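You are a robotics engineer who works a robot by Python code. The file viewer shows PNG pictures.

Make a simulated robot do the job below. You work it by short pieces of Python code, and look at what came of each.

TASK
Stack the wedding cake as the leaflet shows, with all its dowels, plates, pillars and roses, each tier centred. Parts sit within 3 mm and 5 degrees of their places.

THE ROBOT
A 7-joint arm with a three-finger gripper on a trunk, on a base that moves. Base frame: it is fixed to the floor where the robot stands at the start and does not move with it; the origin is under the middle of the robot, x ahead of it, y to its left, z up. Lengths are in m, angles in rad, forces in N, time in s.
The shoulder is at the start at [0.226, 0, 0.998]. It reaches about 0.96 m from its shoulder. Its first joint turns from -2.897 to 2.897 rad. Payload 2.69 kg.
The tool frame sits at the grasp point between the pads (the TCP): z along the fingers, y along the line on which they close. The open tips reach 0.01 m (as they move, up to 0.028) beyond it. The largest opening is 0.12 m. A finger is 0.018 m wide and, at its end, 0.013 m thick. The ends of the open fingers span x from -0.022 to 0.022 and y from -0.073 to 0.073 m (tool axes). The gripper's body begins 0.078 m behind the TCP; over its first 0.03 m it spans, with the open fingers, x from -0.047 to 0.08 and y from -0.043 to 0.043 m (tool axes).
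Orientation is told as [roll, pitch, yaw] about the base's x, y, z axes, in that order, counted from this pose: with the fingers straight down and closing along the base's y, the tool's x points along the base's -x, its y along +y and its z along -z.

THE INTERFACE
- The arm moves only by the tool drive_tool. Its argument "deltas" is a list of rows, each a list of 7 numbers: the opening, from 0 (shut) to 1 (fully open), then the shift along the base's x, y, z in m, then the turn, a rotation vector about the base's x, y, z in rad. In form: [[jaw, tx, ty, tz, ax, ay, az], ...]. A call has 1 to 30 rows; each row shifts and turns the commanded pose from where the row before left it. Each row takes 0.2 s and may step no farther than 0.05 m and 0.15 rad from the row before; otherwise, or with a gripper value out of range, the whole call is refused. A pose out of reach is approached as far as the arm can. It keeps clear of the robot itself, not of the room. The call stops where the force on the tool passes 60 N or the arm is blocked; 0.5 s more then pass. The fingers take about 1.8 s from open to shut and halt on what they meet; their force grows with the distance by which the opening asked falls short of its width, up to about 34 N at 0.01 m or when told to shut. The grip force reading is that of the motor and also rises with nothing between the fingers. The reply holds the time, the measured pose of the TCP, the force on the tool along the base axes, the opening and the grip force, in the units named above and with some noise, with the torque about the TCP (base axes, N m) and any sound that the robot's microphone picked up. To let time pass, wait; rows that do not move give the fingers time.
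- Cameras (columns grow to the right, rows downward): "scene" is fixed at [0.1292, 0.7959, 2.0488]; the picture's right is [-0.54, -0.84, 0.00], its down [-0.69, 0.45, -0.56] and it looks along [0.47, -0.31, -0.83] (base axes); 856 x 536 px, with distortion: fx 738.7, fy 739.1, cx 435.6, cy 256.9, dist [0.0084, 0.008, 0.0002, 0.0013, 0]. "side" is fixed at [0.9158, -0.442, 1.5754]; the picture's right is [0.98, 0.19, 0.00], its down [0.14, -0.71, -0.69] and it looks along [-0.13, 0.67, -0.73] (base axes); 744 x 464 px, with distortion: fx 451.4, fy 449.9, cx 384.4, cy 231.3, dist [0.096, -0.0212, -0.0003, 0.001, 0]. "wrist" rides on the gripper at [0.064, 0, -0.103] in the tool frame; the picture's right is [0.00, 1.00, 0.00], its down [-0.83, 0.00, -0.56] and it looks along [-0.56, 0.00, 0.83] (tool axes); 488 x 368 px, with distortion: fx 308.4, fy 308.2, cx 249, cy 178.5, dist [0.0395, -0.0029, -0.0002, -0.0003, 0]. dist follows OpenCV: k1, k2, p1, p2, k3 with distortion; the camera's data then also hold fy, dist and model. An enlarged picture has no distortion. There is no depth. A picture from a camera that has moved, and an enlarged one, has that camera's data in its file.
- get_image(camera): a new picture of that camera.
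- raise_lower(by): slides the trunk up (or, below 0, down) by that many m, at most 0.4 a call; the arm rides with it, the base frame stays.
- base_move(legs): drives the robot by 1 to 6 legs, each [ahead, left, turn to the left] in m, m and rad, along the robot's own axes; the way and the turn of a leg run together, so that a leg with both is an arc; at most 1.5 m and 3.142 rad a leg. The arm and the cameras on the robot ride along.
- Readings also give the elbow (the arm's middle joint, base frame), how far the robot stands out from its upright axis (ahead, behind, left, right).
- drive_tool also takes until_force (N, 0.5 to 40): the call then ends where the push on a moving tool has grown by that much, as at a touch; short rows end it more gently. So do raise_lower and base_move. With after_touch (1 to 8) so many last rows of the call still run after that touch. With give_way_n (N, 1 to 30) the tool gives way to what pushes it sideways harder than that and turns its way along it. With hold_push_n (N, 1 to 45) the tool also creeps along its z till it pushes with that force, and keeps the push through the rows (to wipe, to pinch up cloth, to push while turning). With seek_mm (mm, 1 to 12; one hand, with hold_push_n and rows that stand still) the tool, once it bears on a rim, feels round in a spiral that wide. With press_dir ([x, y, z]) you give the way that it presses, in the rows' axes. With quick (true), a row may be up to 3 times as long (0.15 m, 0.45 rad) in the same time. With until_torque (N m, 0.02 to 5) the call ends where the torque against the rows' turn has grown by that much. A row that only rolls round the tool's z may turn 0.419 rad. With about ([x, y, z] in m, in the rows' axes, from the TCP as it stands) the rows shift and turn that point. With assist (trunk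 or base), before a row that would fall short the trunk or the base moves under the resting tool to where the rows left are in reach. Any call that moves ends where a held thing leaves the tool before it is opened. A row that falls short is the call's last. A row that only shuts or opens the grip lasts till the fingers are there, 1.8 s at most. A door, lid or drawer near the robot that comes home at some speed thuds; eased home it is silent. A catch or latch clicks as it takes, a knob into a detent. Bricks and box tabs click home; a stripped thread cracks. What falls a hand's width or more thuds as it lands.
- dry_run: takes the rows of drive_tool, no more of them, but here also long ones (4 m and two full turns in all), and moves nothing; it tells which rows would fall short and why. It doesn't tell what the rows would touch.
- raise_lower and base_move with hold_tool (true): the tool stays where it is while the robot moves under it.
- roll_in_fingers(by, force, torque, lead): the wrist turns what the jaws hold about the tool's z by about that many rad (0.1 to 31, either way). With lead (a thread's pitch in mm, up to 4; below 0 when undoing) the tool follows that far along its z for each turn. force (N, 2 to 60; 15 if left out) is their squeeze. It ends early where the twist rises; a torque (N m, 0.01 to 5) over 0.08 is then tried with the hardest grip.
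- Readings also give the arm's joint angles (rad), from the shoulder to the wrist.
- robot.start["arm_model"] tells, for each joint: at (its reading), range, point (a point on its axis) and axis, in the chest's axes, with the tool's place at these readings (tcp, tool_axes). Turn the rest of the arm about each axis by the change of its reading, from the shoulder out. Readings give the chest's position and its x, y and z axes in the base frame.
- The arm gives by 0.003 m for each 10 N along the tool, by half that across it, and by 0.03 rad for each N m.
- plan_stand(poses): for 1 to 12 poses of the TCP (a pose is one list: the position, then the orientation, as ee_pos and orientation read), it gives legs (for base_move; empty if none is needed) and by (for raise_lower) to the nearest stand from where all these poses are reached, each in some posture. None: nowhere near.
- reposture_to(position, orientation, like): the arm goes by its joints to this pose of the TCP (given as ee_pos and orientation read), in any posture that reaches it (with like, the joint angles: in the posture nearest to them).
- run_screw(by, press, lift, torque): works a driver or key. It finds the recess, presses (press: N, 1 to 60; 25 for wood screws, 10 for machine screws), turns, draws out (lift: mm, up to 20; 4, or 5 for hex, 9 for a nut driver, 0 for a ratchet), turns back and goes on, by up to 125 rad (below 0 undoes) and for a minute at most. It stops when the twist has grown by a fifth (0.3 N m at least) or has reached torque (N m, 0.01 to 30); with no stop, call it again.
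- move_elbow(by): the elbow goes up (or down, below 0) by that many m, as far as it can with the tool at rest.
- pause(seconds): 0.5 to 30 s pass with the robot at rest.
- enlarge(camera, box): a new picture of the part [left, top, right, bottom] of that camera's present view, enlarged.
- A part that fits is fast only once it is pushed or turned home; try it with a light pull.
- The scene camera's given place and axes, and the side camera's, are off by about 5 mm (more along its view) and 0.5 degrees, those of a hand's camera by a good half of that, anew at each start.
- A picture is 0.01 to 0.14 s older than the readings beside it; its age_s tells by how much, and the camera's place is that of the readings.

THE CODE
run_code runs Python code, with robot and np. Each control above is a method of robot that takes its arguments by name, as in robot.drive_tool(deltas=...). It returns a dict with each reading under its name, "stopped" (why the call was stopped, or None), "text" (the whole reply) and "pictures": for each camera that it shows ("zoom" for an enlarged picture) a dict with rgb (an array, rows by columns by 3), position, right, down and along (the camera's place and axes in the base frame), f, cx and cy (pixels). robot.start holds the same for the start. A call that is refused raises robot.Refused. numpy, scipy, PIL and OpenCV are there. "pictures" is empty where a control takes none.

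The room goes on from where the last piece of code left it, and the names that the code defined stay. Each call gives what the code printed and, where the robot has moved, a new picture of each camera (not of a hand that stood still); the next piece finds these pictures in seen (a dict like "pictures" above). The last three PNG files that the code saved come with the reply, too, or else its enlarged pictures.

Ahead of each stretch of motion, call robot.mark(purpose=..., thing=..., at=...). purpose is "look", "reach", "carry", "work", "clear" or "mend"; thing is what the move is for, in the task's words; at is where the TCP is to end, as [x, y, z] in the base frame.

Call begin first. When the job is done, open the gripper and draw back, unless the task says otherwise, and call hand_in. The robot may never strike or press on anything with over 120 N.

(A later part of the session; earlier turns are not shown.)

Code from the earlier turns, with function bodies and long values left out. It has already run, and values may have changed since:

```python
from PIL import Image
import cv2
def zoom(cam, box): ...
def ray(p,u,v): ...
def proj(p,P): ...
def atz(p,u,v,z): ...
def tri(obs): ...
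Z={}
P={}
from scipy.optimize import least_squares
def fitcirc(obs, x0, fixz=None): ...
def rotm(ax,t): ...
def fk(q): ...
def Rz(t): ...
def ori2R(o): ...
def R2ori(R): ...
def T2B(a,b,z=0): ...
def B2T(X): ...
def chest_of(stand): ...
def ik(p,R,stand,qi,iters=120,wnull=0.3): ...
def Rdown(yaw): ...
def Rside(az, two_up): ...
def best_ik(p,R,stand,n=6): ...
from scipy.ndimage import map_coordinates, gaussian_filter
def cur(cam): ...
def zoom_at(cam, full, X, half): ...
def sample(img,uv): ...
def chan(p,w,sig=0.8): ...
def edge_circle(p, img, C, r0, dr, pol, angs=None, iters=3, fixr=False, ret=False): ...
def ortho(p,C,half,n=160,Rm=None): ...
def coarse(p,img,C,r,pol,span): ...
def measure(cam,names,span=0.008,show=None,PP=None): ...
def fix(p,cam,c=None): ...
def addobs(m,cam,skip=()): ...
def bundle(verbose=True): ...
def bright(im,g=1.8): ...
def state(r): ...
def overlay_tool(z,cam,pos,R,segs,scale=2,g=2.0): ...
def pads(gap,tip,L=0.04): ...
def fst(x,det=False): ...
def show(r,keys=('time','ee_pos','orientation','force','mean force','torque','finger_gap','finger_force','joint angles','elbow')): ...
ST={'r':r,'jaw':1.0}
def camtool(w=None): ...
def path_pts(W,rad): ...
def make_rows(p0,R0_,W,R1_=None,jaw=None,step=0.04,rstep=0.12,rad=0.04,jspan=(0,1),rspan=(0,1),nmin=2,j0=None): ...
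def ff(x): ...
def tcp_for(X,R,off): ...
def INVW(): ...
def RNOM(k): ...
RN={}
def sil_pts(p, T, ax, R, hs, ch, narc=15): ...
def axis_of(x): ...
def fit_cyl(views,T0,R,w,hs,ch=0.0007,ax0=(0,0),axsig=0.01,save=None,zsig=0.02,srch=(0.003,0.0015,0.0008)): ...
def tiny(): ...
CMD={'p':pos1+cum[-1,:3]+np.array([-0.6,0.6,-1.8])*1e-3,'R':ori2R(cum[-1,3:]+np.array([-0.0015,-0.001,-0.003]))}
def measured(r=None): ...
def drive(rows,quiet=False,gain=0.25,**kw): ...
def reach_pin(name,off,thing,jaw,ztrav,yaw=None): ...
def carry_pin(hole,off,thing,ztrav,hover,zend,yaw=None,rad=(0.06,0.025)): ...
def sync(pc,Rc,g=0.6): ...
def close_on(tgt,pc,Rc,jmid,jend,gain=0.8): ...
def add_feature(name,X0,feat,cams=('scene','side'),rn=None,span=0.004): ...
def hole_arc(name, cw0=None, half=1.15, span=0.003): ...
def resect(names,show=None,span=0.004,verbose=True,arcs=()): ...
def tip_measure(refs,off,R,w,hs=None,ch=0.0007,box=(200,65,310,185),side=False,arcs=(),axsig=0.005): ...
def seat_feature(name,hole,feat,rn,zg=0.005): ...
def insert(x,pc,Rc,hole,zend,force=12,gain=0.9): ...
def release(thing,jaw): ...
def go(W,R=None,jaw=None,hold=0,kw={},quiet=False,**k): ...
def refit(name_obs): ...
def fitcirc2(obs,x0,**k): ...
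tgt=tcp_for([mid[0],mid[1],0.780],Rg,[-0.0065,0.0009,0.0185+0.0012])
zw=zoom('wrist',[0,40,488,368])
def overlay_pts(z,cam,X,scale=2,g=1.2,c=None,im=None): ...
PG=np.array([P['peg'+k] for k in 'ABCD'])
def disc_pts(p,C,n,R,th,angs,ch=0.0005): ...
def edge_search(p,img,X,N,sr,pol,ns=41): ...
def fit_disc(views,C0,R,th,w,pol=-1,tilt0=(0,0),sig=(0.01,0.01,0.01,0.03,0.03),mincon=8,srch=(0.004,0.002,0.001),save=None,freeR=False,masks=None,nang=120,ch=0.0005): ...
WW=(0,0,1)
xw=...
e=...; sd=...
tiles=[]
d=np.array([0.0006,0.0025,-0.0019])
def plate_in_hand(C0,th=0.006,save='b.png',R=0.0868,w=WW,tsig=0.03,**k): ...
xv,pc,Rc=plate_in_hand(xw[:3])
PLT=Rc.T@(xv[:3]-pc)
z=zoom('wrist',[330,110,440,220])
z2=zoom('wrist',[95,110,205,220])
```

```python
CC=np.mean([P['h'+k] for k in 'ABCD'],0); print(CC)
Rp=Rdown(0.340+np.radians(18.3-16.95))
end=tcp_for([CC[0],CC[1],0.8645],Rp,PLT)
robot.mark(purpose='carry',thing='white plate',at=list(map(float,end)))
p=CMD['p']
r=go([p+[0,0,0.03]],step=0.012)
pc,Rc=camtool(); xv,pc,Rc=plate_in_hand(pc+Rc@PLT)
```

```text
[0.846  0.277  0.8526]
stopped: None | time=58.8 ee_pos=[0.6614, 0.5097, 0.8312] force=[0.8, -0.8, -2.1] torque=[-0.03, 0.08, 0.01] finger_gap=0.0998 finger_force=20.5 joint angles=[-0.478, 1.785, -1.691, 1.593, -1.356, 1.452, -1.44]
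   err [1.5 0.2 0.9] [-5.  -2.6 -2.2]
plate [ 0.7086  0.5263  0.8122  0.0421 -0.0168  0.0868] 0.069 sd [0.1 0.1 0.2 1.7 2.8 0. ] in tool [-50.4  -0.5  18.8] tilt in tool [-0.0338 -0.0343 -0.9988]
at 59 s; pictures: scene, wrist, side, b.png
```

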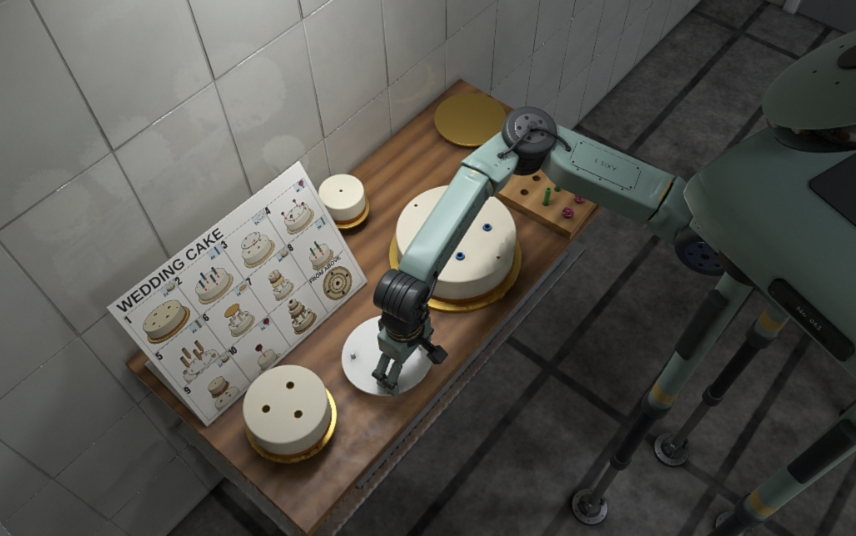

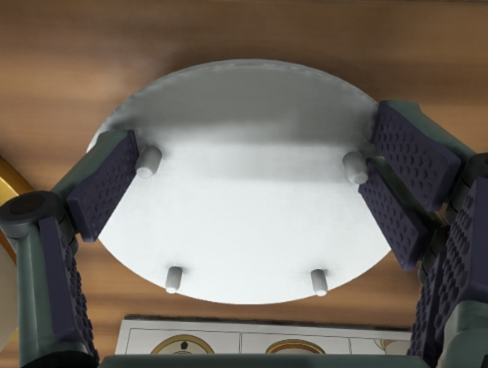

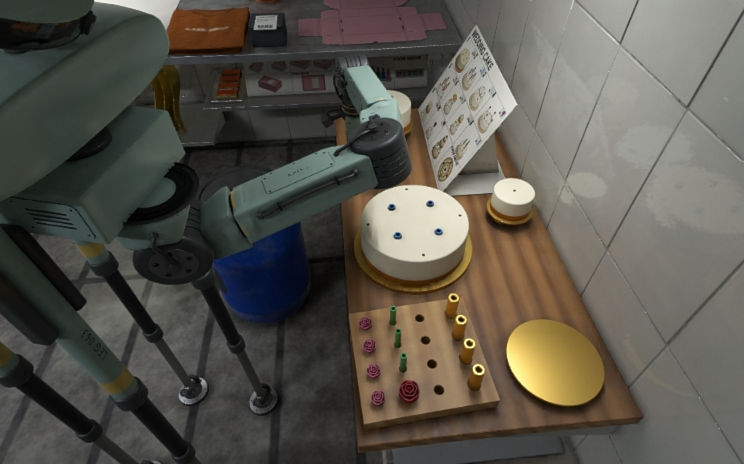

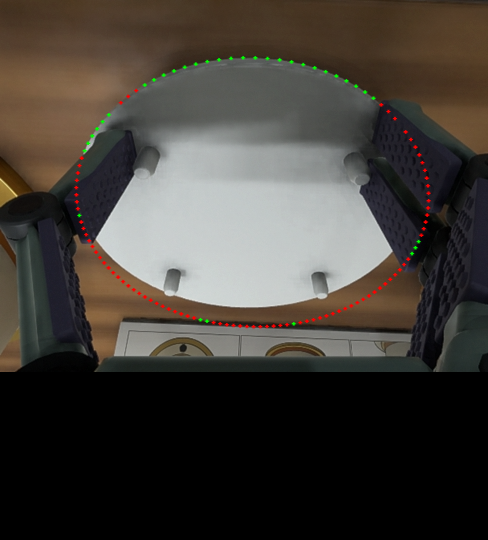

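```python
def plate_guess(tilt):
    pc,Rc=camtool(); piv=np.array([-0.0065,0,0.015]); Rl=rotm(np.array([0,1.,0]),tilt)
    C=pc+Rc@(piv+Rl@(PLT-piv)); n=Rc@Rl@np.array([0,0,-1.]); return C,n[:2]/n[2]
C,t0=plate_guess(0.13); print(C,t0)
xv,pc,Rc=plate_in_hand(C,tilt0=t0,tsig=0.05)
r=robot.pause(seconds=1.0); show(r)
xv,pc,Rc=plate_in_hand(xv[:3],tilt0=xv[3:5],tsig=0.05)
z=zoom('wrist',[330,110,440,220]); z2=zoom('wrist',[95,110,205,220]); Image.fromarray(np.hstack([bright(z2['rgb'],1.2)[:360],bright(z['rgb'],1.2)[:360]])).save('a.png')
zs=zoom_at('scene',fix(cur('scene'),'scene'),xv[:3],0.09); Image.fromarray(bright(zs['rgb'],1.2)).save('c.png')
```

```text
[0.7084 0.5259 0.8042] [0.1221 0.0477]
plate [0.7088 0.526  0.8049 0.1066 0.042  0.0868] 0.07 sd [0.1 0.1 0.1 1.1 0.9 0. ] in tool [-50.5  -0.8  26.1] tilt in tool [-0.1134 -0.0002 -0.9935]
stopped: None | time=59.8 ee_pos=[0.6614, 0.5097, 0.8312] orientation=[-0.004, -0.001, 0.334] force=[0.2, 0.6, -1.1] mean force=[0.06, -0.04, -1.45] torque=[-0.03, 0.08, 0.0] finger_gap=0.0998 finger_force=20.0 joint angles=[-0.478, 1.785, -1.691, 1.593, -1.356, 1.452, -1.44] elbow=[0.7906, 0.174, 1.1051]
plate [0.7087 0.526  0.8049 0.1069 0.0422 0.0868] 0.077 sd [0.1 0.1 0.1 1.1 0.9 0. ] in tool [-50.5  -0.8  26.2] tilt in tool [-0.1136 -0.     -0.9935]
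at 60 s; pictures: scene, wrist, side, b.png, a.png, c.png
```

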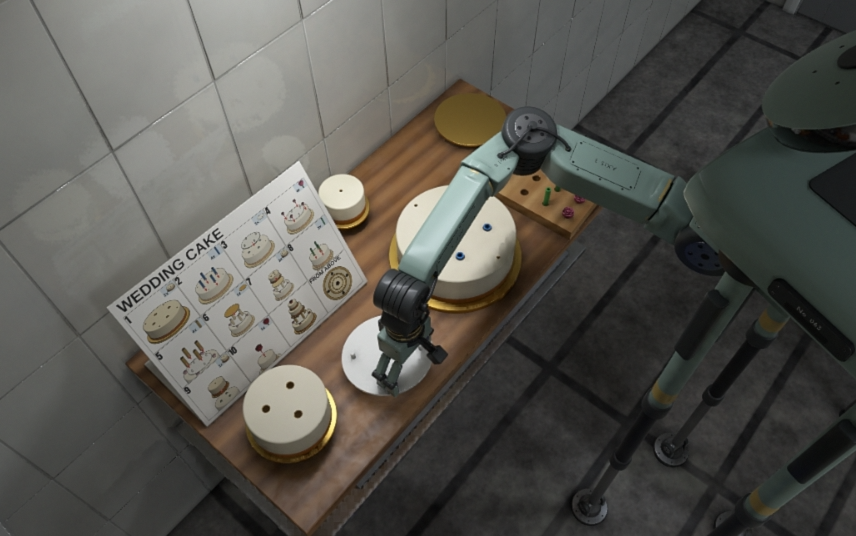

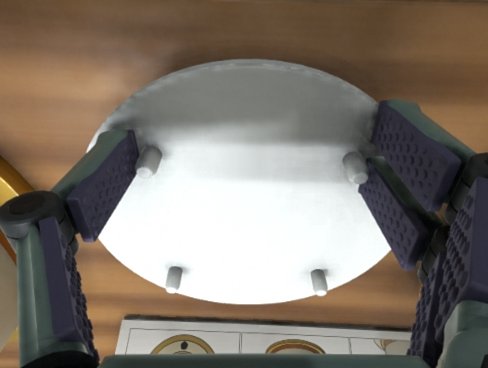

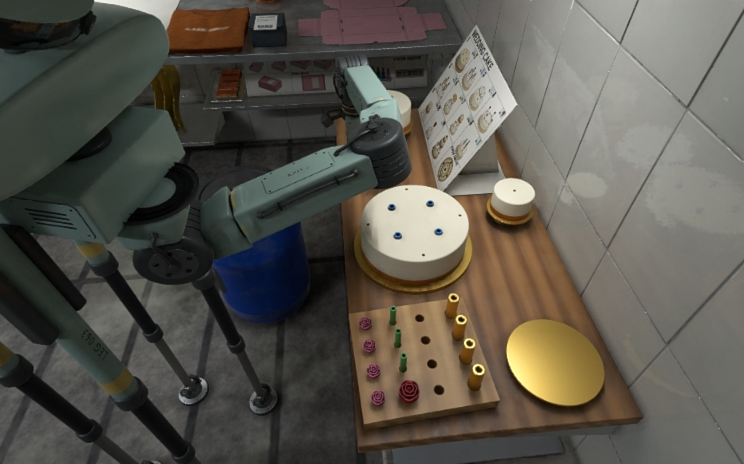

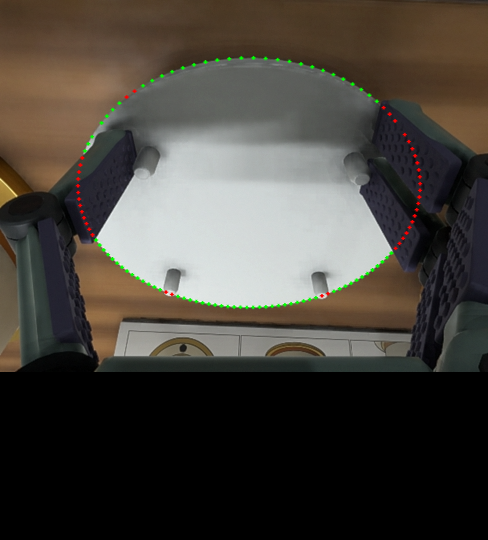

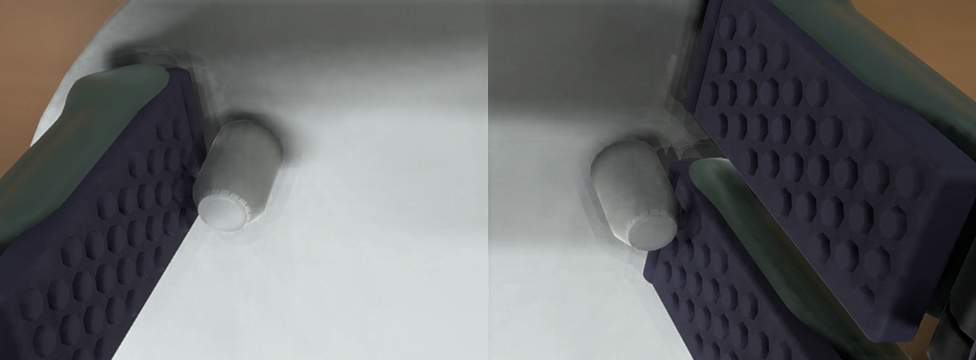

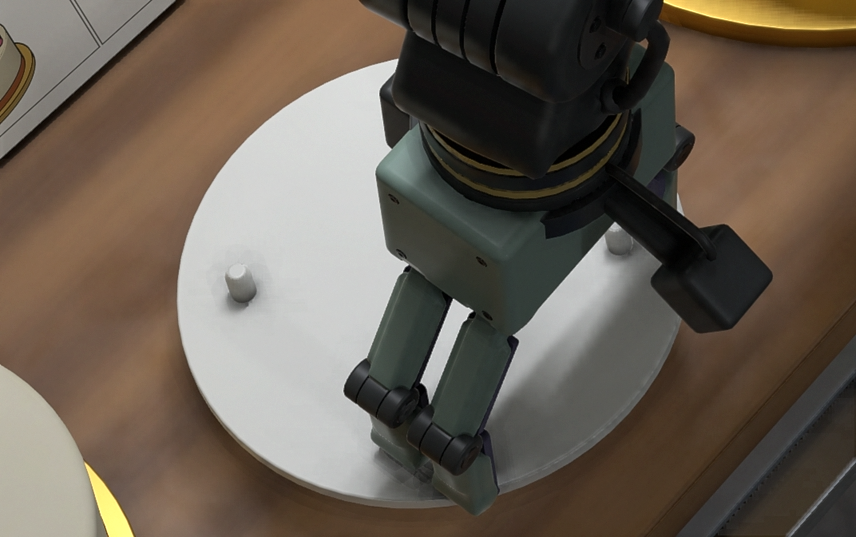

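```python
def R_from_n(n):
    ax=np.cross([0,0,1.],n); s_=np.linalg.norm(ax); return np.eye(3) if s_<1e-9 else rotm(ax/s_,np.arcsin(s_))
Rnow=R_from_n(axis_of(xv[3:5]))@Rz(np.radians(16.95))
R_tp=Rc.T@Rnow; PLT2=Rc.T@(xv[:3]-pc)
Rp=Rz(np.radians(18.3))@R_tp.T; print(R2ori(Rp))
hov=tcp_for([CC[0],CC[1],0.8875],Rp,PLT2); p=CMD['p']; print(hov)
r=go([[p[0],p[1],0.94],[hov[0],hov[1],0.94],hov],Rp,rad=[0.06,0.025],step=0.03,rspan=(0.0,0.6))
pc,Rc=camtool(); n=Rc@R_tp[:,2]
cw,pc2,Rc2=resect(['rA','rB','rC','rD','top'])
zw=zoom('wrist',[0,40,488,368]); Image.fromarray(cv2.resize(bright(zw['rgb'],1.0),None,fx=2,fy=2,interpolation=cv2.INTER_CUBIC)).save('a.png')
zs=zoom_at('scene',fix(cur('scene'),'scene'),CC+[0,0,0.02],0.10); zd=zoom_at('side',fix(cur('side'),'side'),CC+[0,0,0.02],0.10)
Image.fromarray(zs['rgb']).save('b.png'); Image.fromarray(zd['rgb']).save('c.png')
```

```text
[-0.     -0.1139  0.3614]
[0.796  0.2589 0.9078]
stopped: None | time=63.2 ee_pos=[0.7993, 0.2623, 0.9073] force=[0.0, -0.5, -0.7] torque=[-0.03, 0.08, 0.01] finger_gap=0.0998 finger_force=20.3 joint angles=[0.353, 1.833, -1.388, 2.147, -1.365, 1.56, -1.691]
   err [ 3.4  3.2 -0.2] [3.1 1.6 0.7]
resect ['top'] [-0.1 -0.1  0.1  0.2 -0.2  0.1] res 0.0 tool [0.7995 0.2618 0.9077] [ 0.0032 -0.1131  0.3628]
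at 63 s; pictures: scene, wrist, side, a.png, b.png, c.png
```

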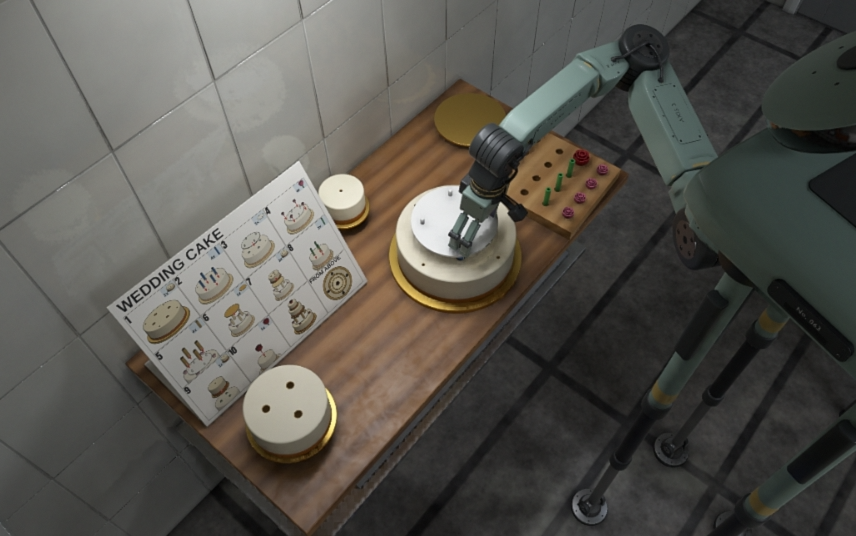

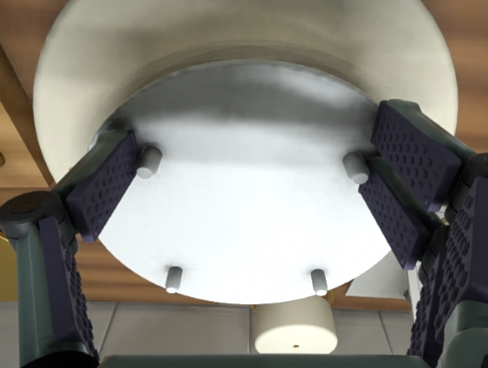

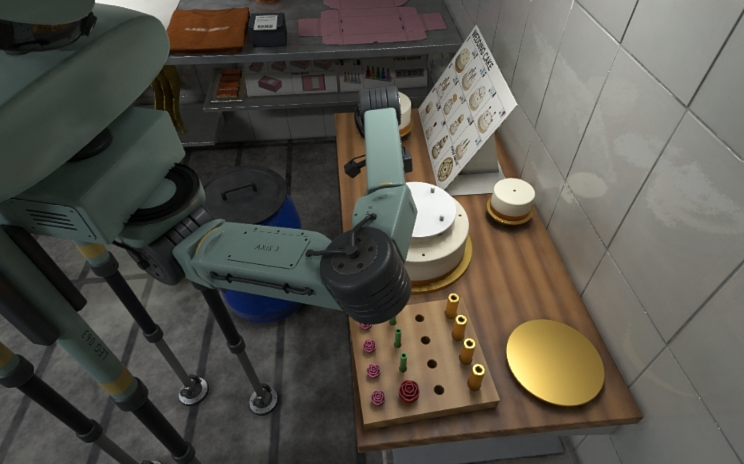

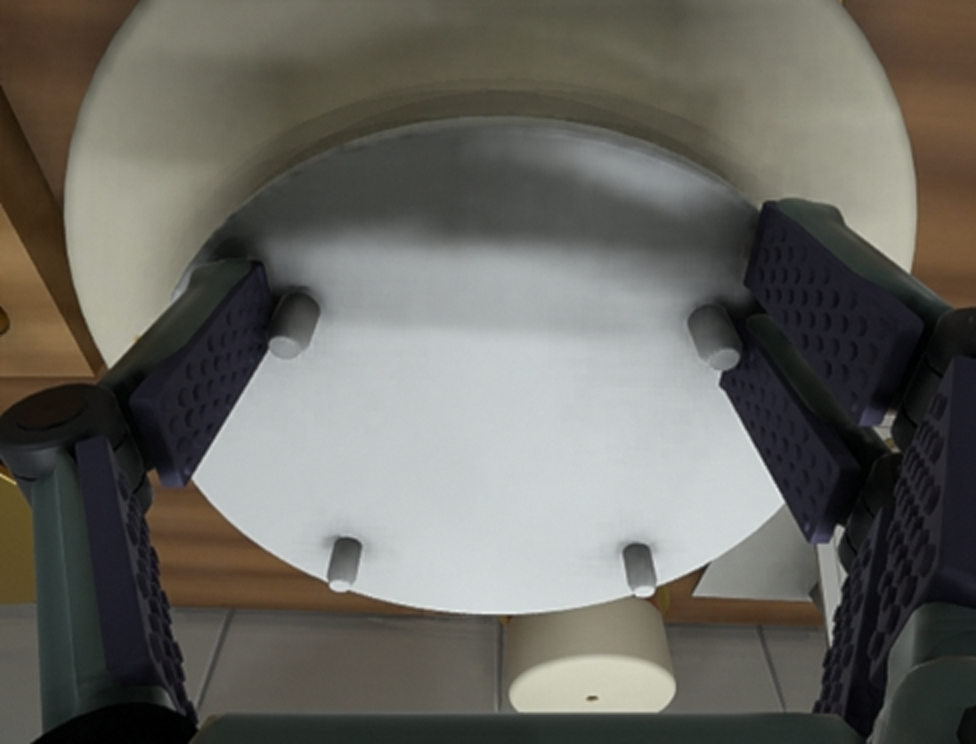

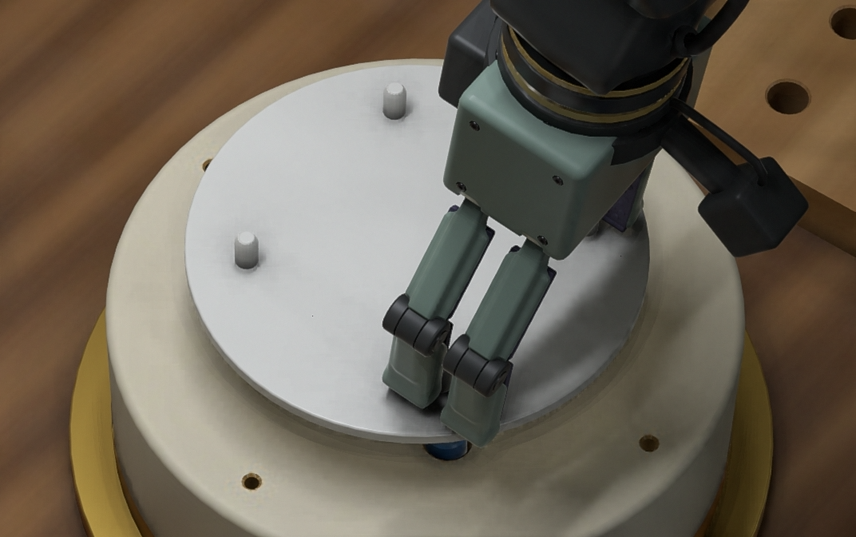

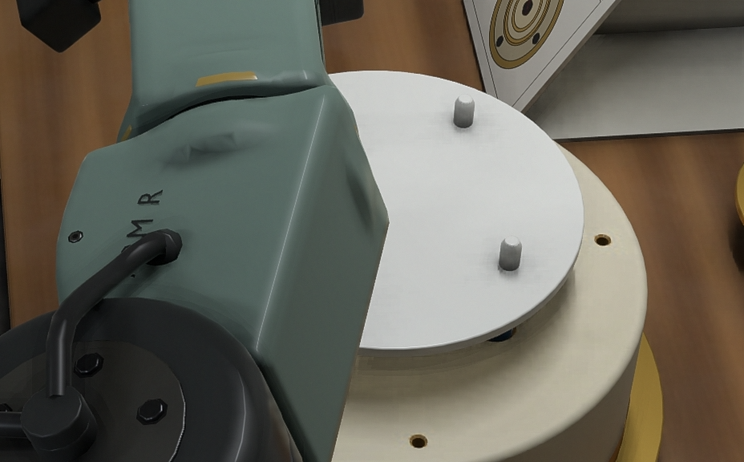

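```python
C0=pc+Rc@PLT2
vs=[fix(zs,'scene'),fix(zd,'side')]
xp,e,sd=fit_disc(vs,C0,0.0865,0.0005,(-0.5,0,1),sig=(.01,.01,.01,0.02,0.02),ch=0.0002,save='a.png',srch=(0.003,0.0015,0.001),mincon=5); print(xp,e,sd*1e3,'pred',C0)
A_,ra=tri([(vs[0],394.5,87),(vs[1],511.5,242)]); D_,rd=tri([(vs[0],246,236.5),(vs[1],464.5,100)])
print(A_,ra,D_,rd); print('A-hole',(A_-P['hA'])*1e3,'D-hole',(D_-P['hD'])*1e3,'yaw',np.degrees(np.arctan2(*(D_-A_)[[0,1]]*[-1,1])),'centre',(xp[:3]-CC)*1e3)
```

```text
[ 0.8485  0.2797  0.8878  0.0003 -0.0047  0.0865] 0.1047742565383373 [0.0325 0.0326 0.0407 0.6712 0.5414 0.001 ] pred [0.8495 0.2801 0.8875]
[0.9061 0.251  0.9011] [0.0003273327136394232, 0.00032733271363928455] [0.8771 0.3365 0.9015] [0.0003171375482048453, 0.0003171375482051121]
A-hole [ 3.2017  2.701  48.5214] D-hole [ 2.469   2.4786 48.8238] yaw 18.772977893720093 centre [ 2.5168  2.7516 35.2078]
at 63 s; pictures: a.png
```

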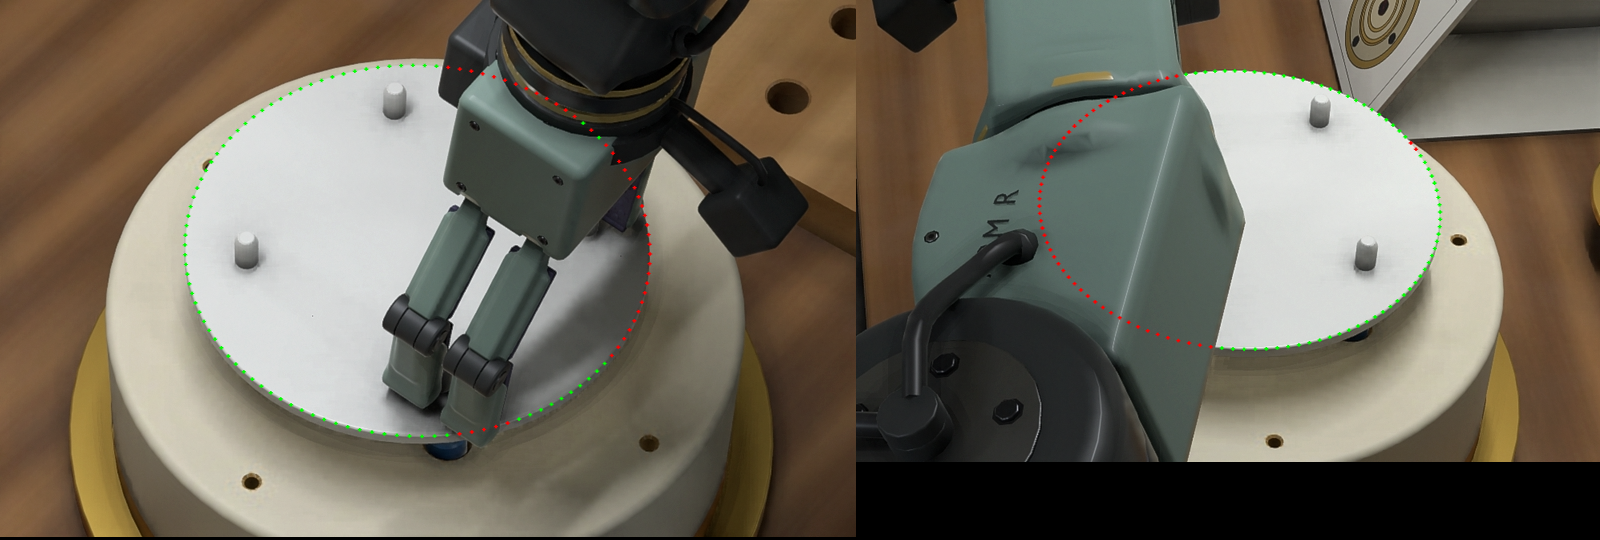

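```python
def plate_fixed(C0,R=0.0865,w=(-0.5,0,1),half=0.10,tilt0=(0,0),**k):
    zs=zoom_at('scene',fix(cur('scene'),'scene'),np.array(C0)-[0,0,0.005],half); zd=zoom_at('side',fix(cur('side'),'side'),np.array(C0)-[0,0,0.005],half)
    vs=[fix(zs,'scene'),fix(zd,'side')]
    xp,e,sd=fit_disc(vs,C0,R,0.0005,w,sig=(.01,.01,.01,0.02,0.02),tilt0=tilt0,ch=0.0002,save='a.png',srch=(0.003,0.0015,0.001),mincon=5,**k)
    print('disc',xp,round(e,2),'centre off',np.round((xp[:3]-CC)*1e3,1)); return xp,vs
r=drive([[0.76,-0.0012,-0.0012,-0.002,-0.001,0,-0.002],[0.76,-0.0011,-0.001,-0.003,-0.001,0,-0.002]])
xp,vs=plate_fixed(xp[:3]+[-0.0023,-0.0022,-0.005])
```

```text
stopped: None | time=64.1 ee_pos=[0.7961, 0.2595, 0.9022] force=[0.0, -0.3, -0.8] torque=[0.03, 0.03, 0.0] finger_gap=0.0998 finger_force=20.5 joint angles=[0.358, 1.827, -1.393, 2.166, -1.372, 1.555, -1.681]
   err [1.5 1.5 0.4] [2.5 1.  5.2]
disc [ 0.8453  0.2773  0.8833  0.0012 -0.0047  0.0865] 0.11 centre off [-0.7  0.3 30.7]
at 64 s; pictures: scene, wrist, side, a.png
```

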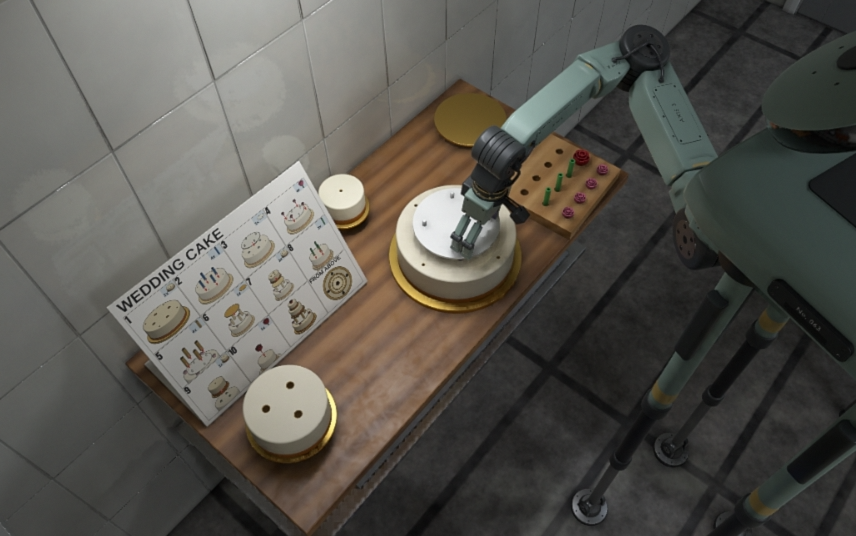

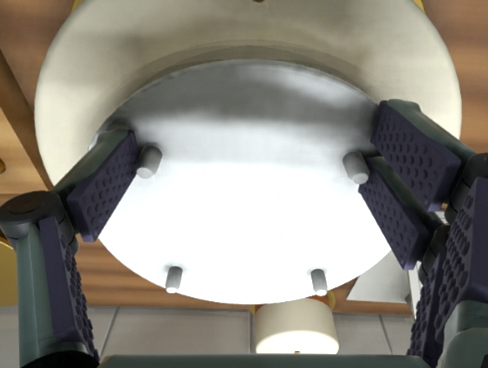

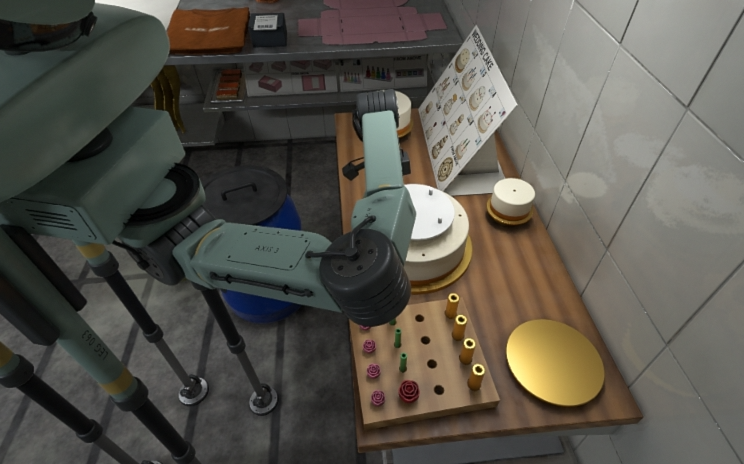

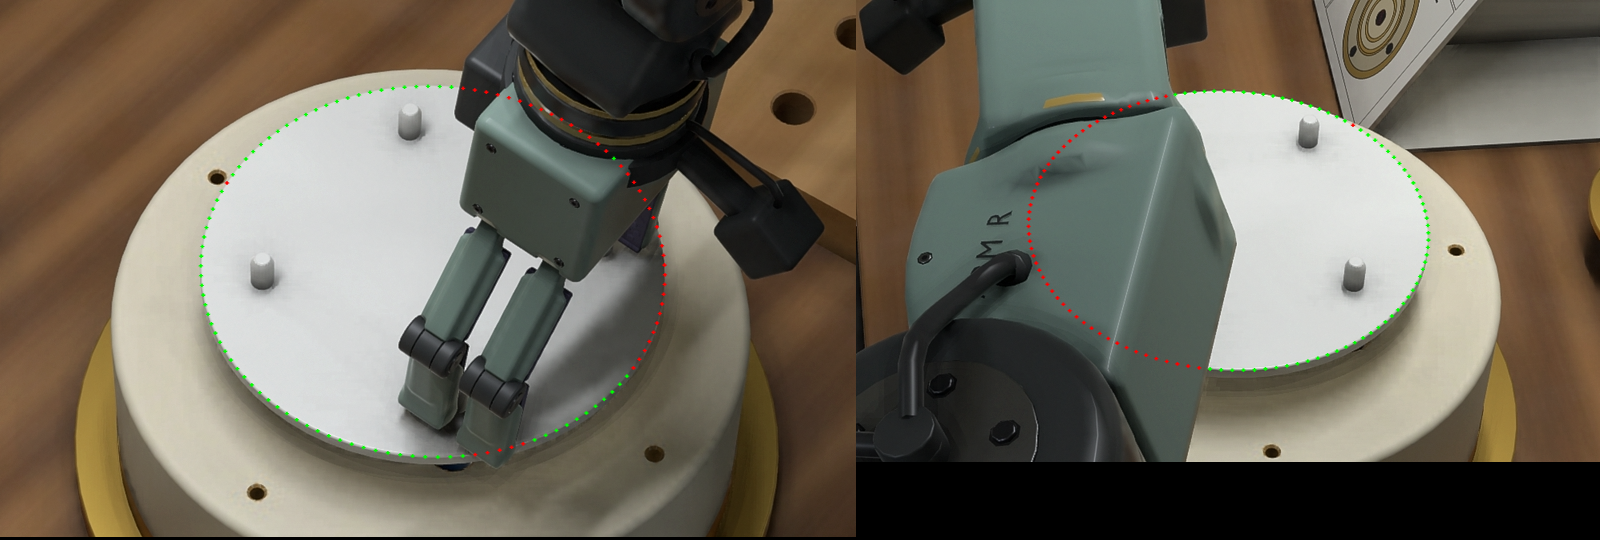

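```python
rows=[[0.76,0.0004,-0.0001,-0.003,0,0,0]]+[[0.76,0,0,-0.003,0,0,0]]*6
r=drive(rows,until_force=6)
xp,vs=plate_fixed([CC[0],CC[1],r['ee_pos'][2]-0.019])
```

```text
stopped: stopped in row 7: the force on the tool changed by as much as was asked; the commanded pose now lies on the row's line, as far along as the tool got | time=66.3 ee_pos=[0.7968, 0.2588, 0.885] force=[0.5, 0.1, 1.0] torque=[-0.07, 0.07, 0.01] finger_gap=0.0998 finger_force=20.3 joint angles=[0.354, 1.808, -1.438, 2.18, -1.415, 1.529, -1.67]
   err [1.1 1.8 2.7] [-0.2 -0.4  5.1]
disc [ 0.8453  0.2771  0.8634  0.0013 -0.0015  0.0865] 0.07 centre off [-0.7  0.1 10.8]
at 66 s; pictures: scene, wrist, side, a.png
```

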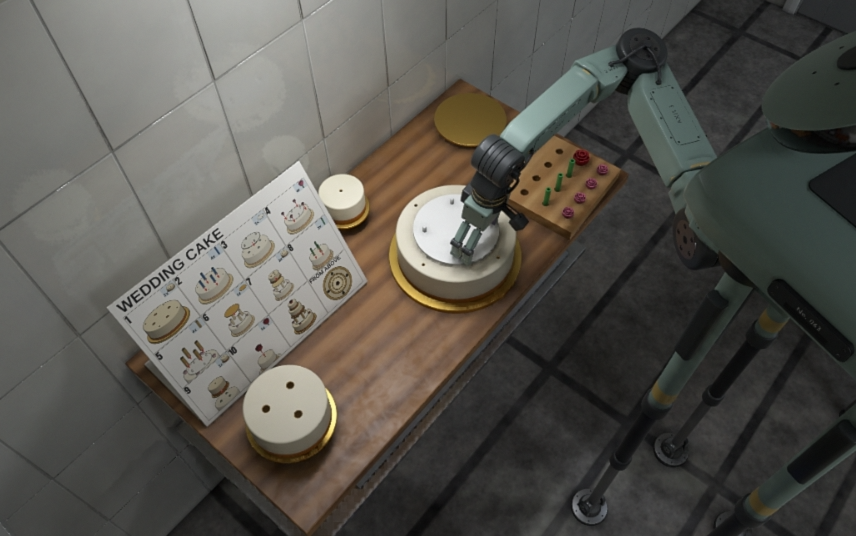

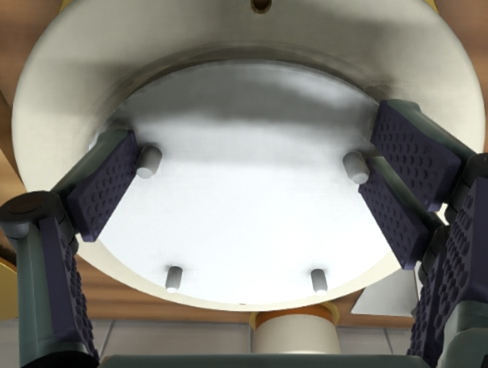

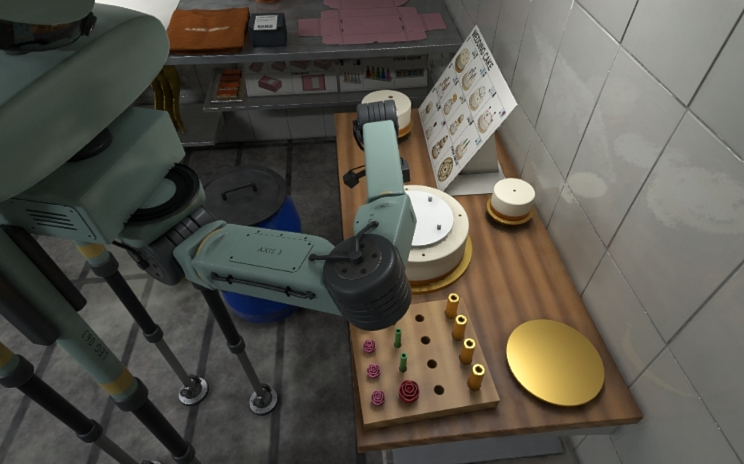

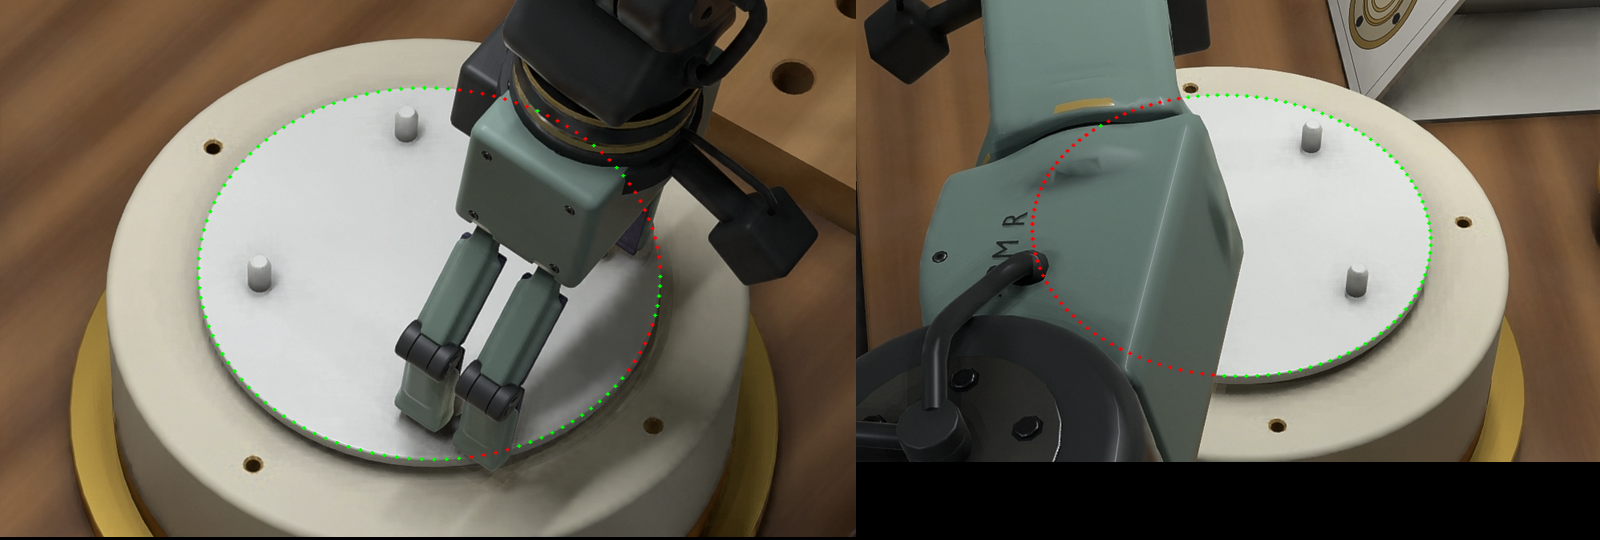

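```python
for i in range(1,5): add_feature('tb%d'%i,[*P['blue%d'%i][:2],0.788],(0.0095,(0.6,0.4,0),1),cams=('scene','side') if i>1 else ('scene',),span=0.002)
r=release('white plate',0.93)
u=(P['gold1']-P['green1']+P['gold3']-P['green3']); u[2]=0; u/=np.linalg.norm(u); v=(P['gold4']-P['gold1'])/3
for i in range(4):
    g=P['green1']-0.0551*u+i*v; print(g[:2]-P['pink%d'%(i+1)][:2]); P['pink%d'%(i+1)]=np.r_[(g[:2]+P['pink%d'%(i+1)][:2])/2,0.788]
P['red'][2]=0.788; print(P['red'],P['green1']+3*v)
OFF_ROSE=[0.0,0.0012,0.028+0.0045]
YB=np.radians(38.3)
R=Rdown(YB); tgt=tcp_for(P['pink1'],R,OFF_ROSE); p=CMD['p']
robot.mark(purpose='reach',thing='pink rose',at=list(map(float,tgt)))
r=go([[p[0],p[1],0.94],[tgt[0],tgt[1],0.925],tgt+[0,0,0.022]],R,jaw=0.31,rad=[0.035,0.04],jspan=(0.25,0.7),rspan=(0.12,0.75))
zw=zoom('wrist',[170,50,330,200]); Image.fromarray(cv2.resize(bright(zw['rgb'],1.5),None,fx=2,fy=2,interpolation=cv2.INTER_CUBIC)).save('b.png')
xp,vs=plate_fixed([CC[0],CC[1],0.8634])
```

```text
tb1 scene 8.67 0.06
tb1 [0.8883 0.0645 0.788 ] one view
   tb2 scene 8.67 0.07
   tb2 side 8.66 0.05
tb2 [0.9058 0.0176 0.7878] [0.0001 0.0001]
   tb3 scene 8.67 0.06
   tb3 side 8.65 0.06
tb3 [ 0.9232 -0.0291  0.7878] [0. 0.]
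   tb4 scene 8.62 0.06
   tb4 side 8.64 0.04
tb4 [ 0.9406 -0.0758  0.7879] [0.0001 0.0001]
stopped: None | time=66.8 ee_pos=[0.7968, 0.2588, 0.8849] force=[0.6, 0.3, 0.5] mean force=[-0.25, 0.09, 0.37] torque=[0.0, 0.01, -0.02] finger_gap=0.1117 finger_force=0.0 joint angles=[0.354, 1.808, -1.438, 2.18, -1.414, 1.531, -1.67]
   err [-0.  -0.  -0.1] [-0.4  0.1 -0. ]
[ 0.0004 -0.0005]
[ 0.0004 -0.0008]
[ 0.0005 -0.0007]
[ 0.0005 -0.0009]
[ 0.8889 -0.0948  0.788 ] [ 0.8896 -0.095   0.8378]
stopped: None | time=69.5 ee_pos=[0.7852, 0.021, 0.8403] force=[0.0, -0.1, -0.6] torque=[0.02, -0.02, -0.01] finger_gap=0.0368 finger_force=0.0 joint angles=[1.103, 1.58, -1.412, 2.48, -1.44, 1.658, -2.426]
   err [-0.2 -3.4 -1.8] [ 3.8 -0.2 -8. ]
disc [ 0.8457  0.2772  0.8632  0.0031 -0.0001  0.0865] 0.07 centre off [-0.3  0.2 10.6]
at 69 s; pictures: scene, wrist, side, b.png, a.png
```

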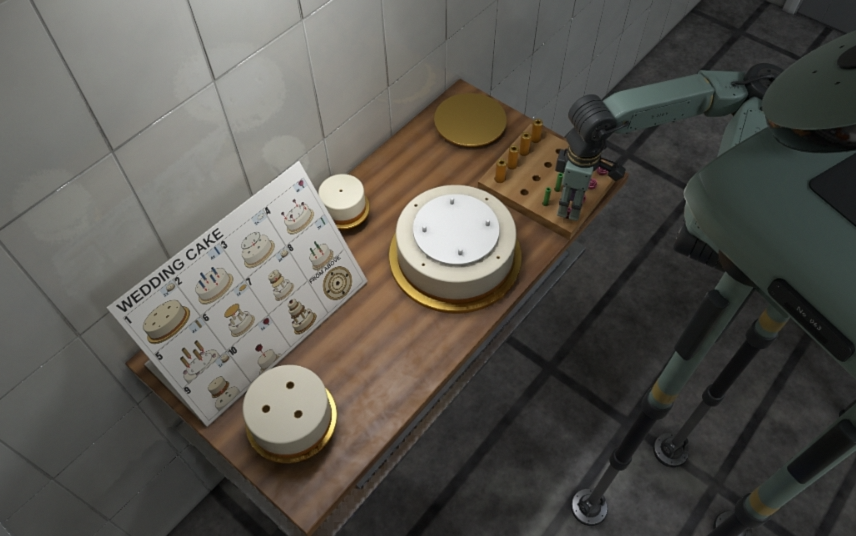

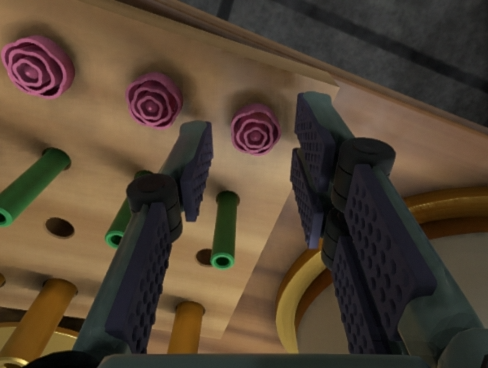

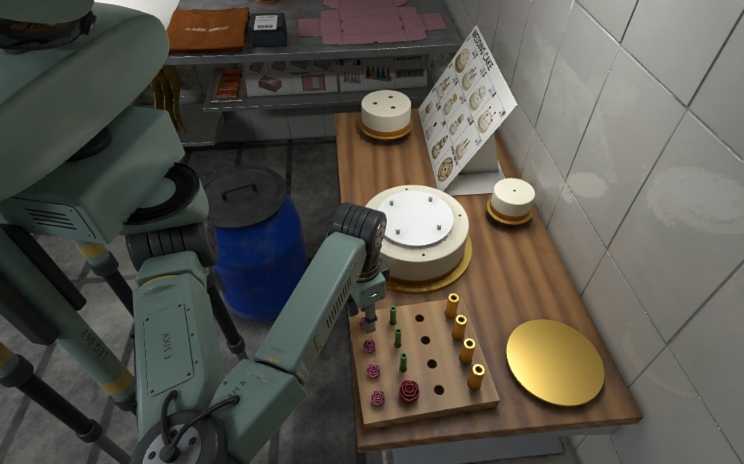

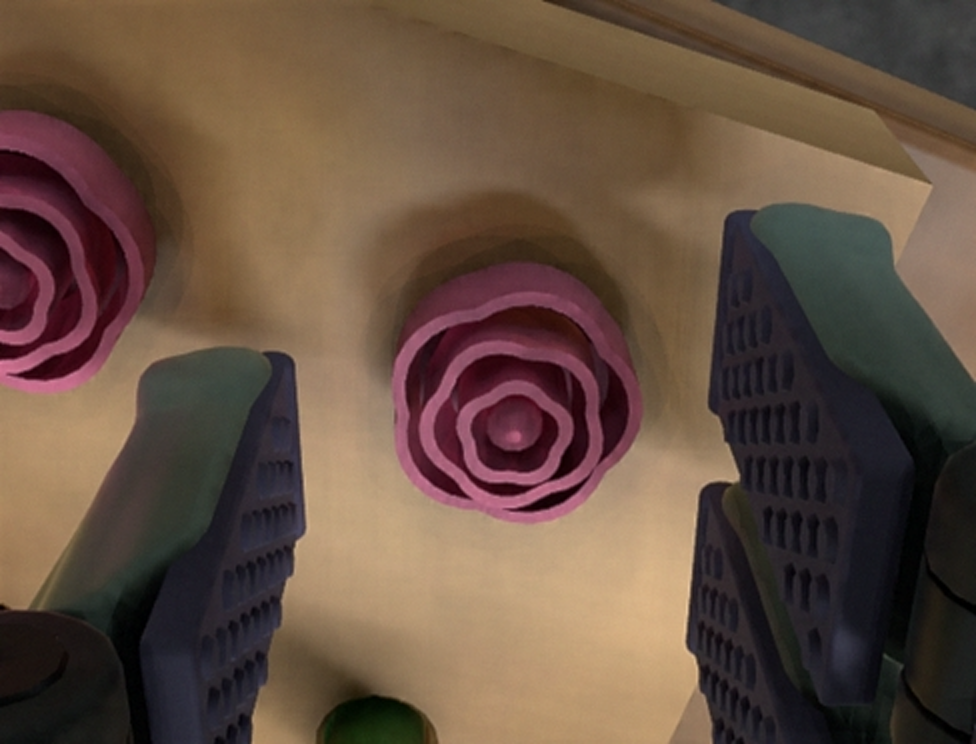

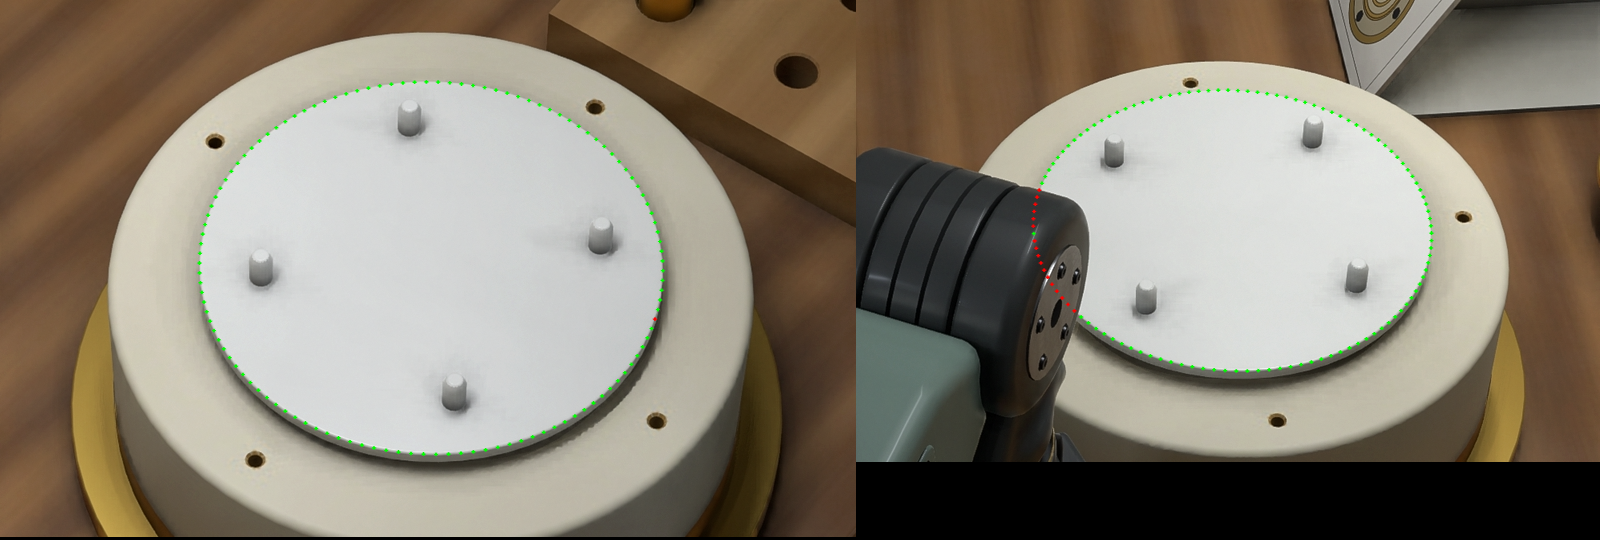

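```python
VS_PLATE=vs
for k,a,b in(('A',(409,104),(502,262)),('B',(600.5,221),(289,286)),('C',(454.5,378),(257,141)),('D',(260.5,254),(457,119))):
    P['p'+k],res=tri([(vs[0],*a),(vs[1],*b)]); print(k,P['p'+k],np.round(res,4),np.round((P['p'+k]-P['h'+k])*1e3,1))
for i in range(1,5): RN['tb%d'%i]=0.00866
TRAY=['gold1','gold2','gold3','gold4','green1','green2','green3','tb1','tb2','tb3','tb4']
cw,pc,Rc=resect(TRAY)
print('bud',atz(fix(zw,'wrist',cw),256.8,216,0.8055),P['pink1'],'off',(tgt-pc)*1e3)
print(tri([(fix(zw,'wrist',cw),256.8,216),(fix(Z['s_tray'],'scene'),493,400),(fix(Z['d_tray'],'side'),187,130)]))
zs=zoom_at('scene',fix(cur('scene'),'scene'),P['pink2']+[0,0,0.01],0.02); Image.fromarray(bright(zs['rgb'],1.5)).save('a.png')
```

```text
A [0.9028 0.2485 0.8774] [0.0002 0.0002] [-0.2  0.3 24.8]
B [0.8174 0.2197 0.8769] [0.0008 0.0008] [ 0.1 -0.3 24.3]
C [0.789  0.3051 0.8765] [0.0006 0.0006] [-0.1 -0.7 23.8]
D [0.8742 0.334  0.8774] [0.0002 0.0002] [-0.4  0.  24.7]
resect ['green1', 'green2'] [ 1.1 -0.7 -0.3  0.4  0.5 -0.2] res 0.02 tool [0.7854 0.0226 0.8409] [ 0.0035 -0.0023  0.6617]
bud [0.7865 0.0265 0.8055] [0.7855 0.0259 0.788 ] off [  0.7874   2.4478 -20.3797]
(array([0.7855, 0.0261, 0.8068]), [0.0004685823072256961, 0.0006824036005385499, 0.00030568501228942304])
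at 69 s; pictures: a.png
```

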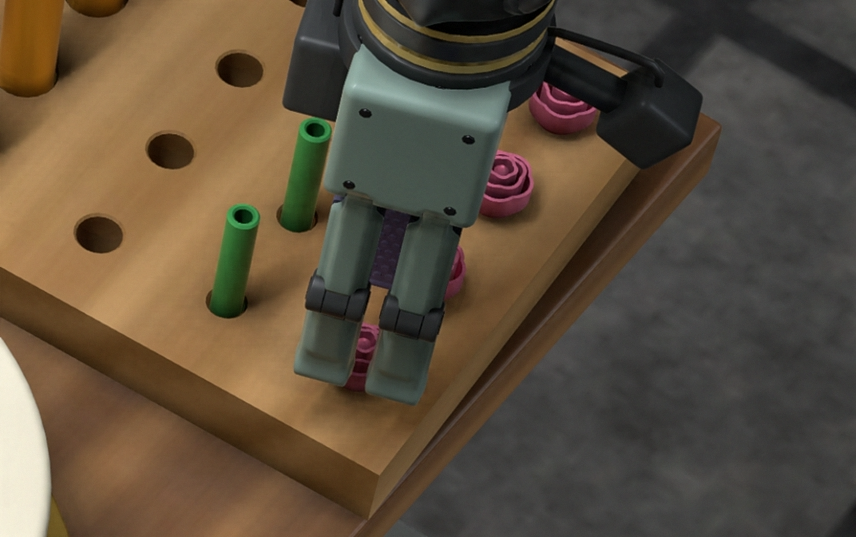

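```python
sync(pc,Rc,0.8)
d=tgt-pc; j=ST['jaw']
rows=[[j,float(d[0]*0.5),float(d[1]*0.5),float(d[2]*0.3),0,0,0],[j,float(d[0]*0.3),float(d[1]*0.3),float(d[2]*0.45),0,0,0],[0.28,0,0,float(d[2]*0.25),0,0,0],[0.16,0,0,0,0,0,0]]
r=drive(rows)
cw,pc,Rc=resect(TRAY); print('off',(tgt-pc)*1e3)
zw=zoom('wrist',[190,70,320,190]); Image.fromarray(cv2.resize(bright(zw['rgb'],1.8),None,fx=1.5,fy=1.5,interpolation=cv2.INTER_CUBIC)).save('b.png')
```

```text
stopped: None | time=70.9 ee_pos=[0.7864, 0.0253, 0.8209] force=[0.2, -0.7, 0.1] torque=[-0.03, -0.02, 0.01] finger_gap=0.0247 finger_force=16.0 joint angles=[1.094, 1.559, -1.477, 2.482, -1.501, 1.635, -2.419]
   err [0.4 0.4 0.2] [-0.9  1.7 -0. ]
resect ['green1', 'green2'] [ 0.4 -0.  -0.3 -0.2  0.3  0.5] res 0.03 tool [0.7864 0.0254 0.8211] [ 0.0036 -0.      0.6639]
off [-0.2108 -0.4217 -0.6387]
at 71 s; pictures: scene, wrist, side, b.png
```

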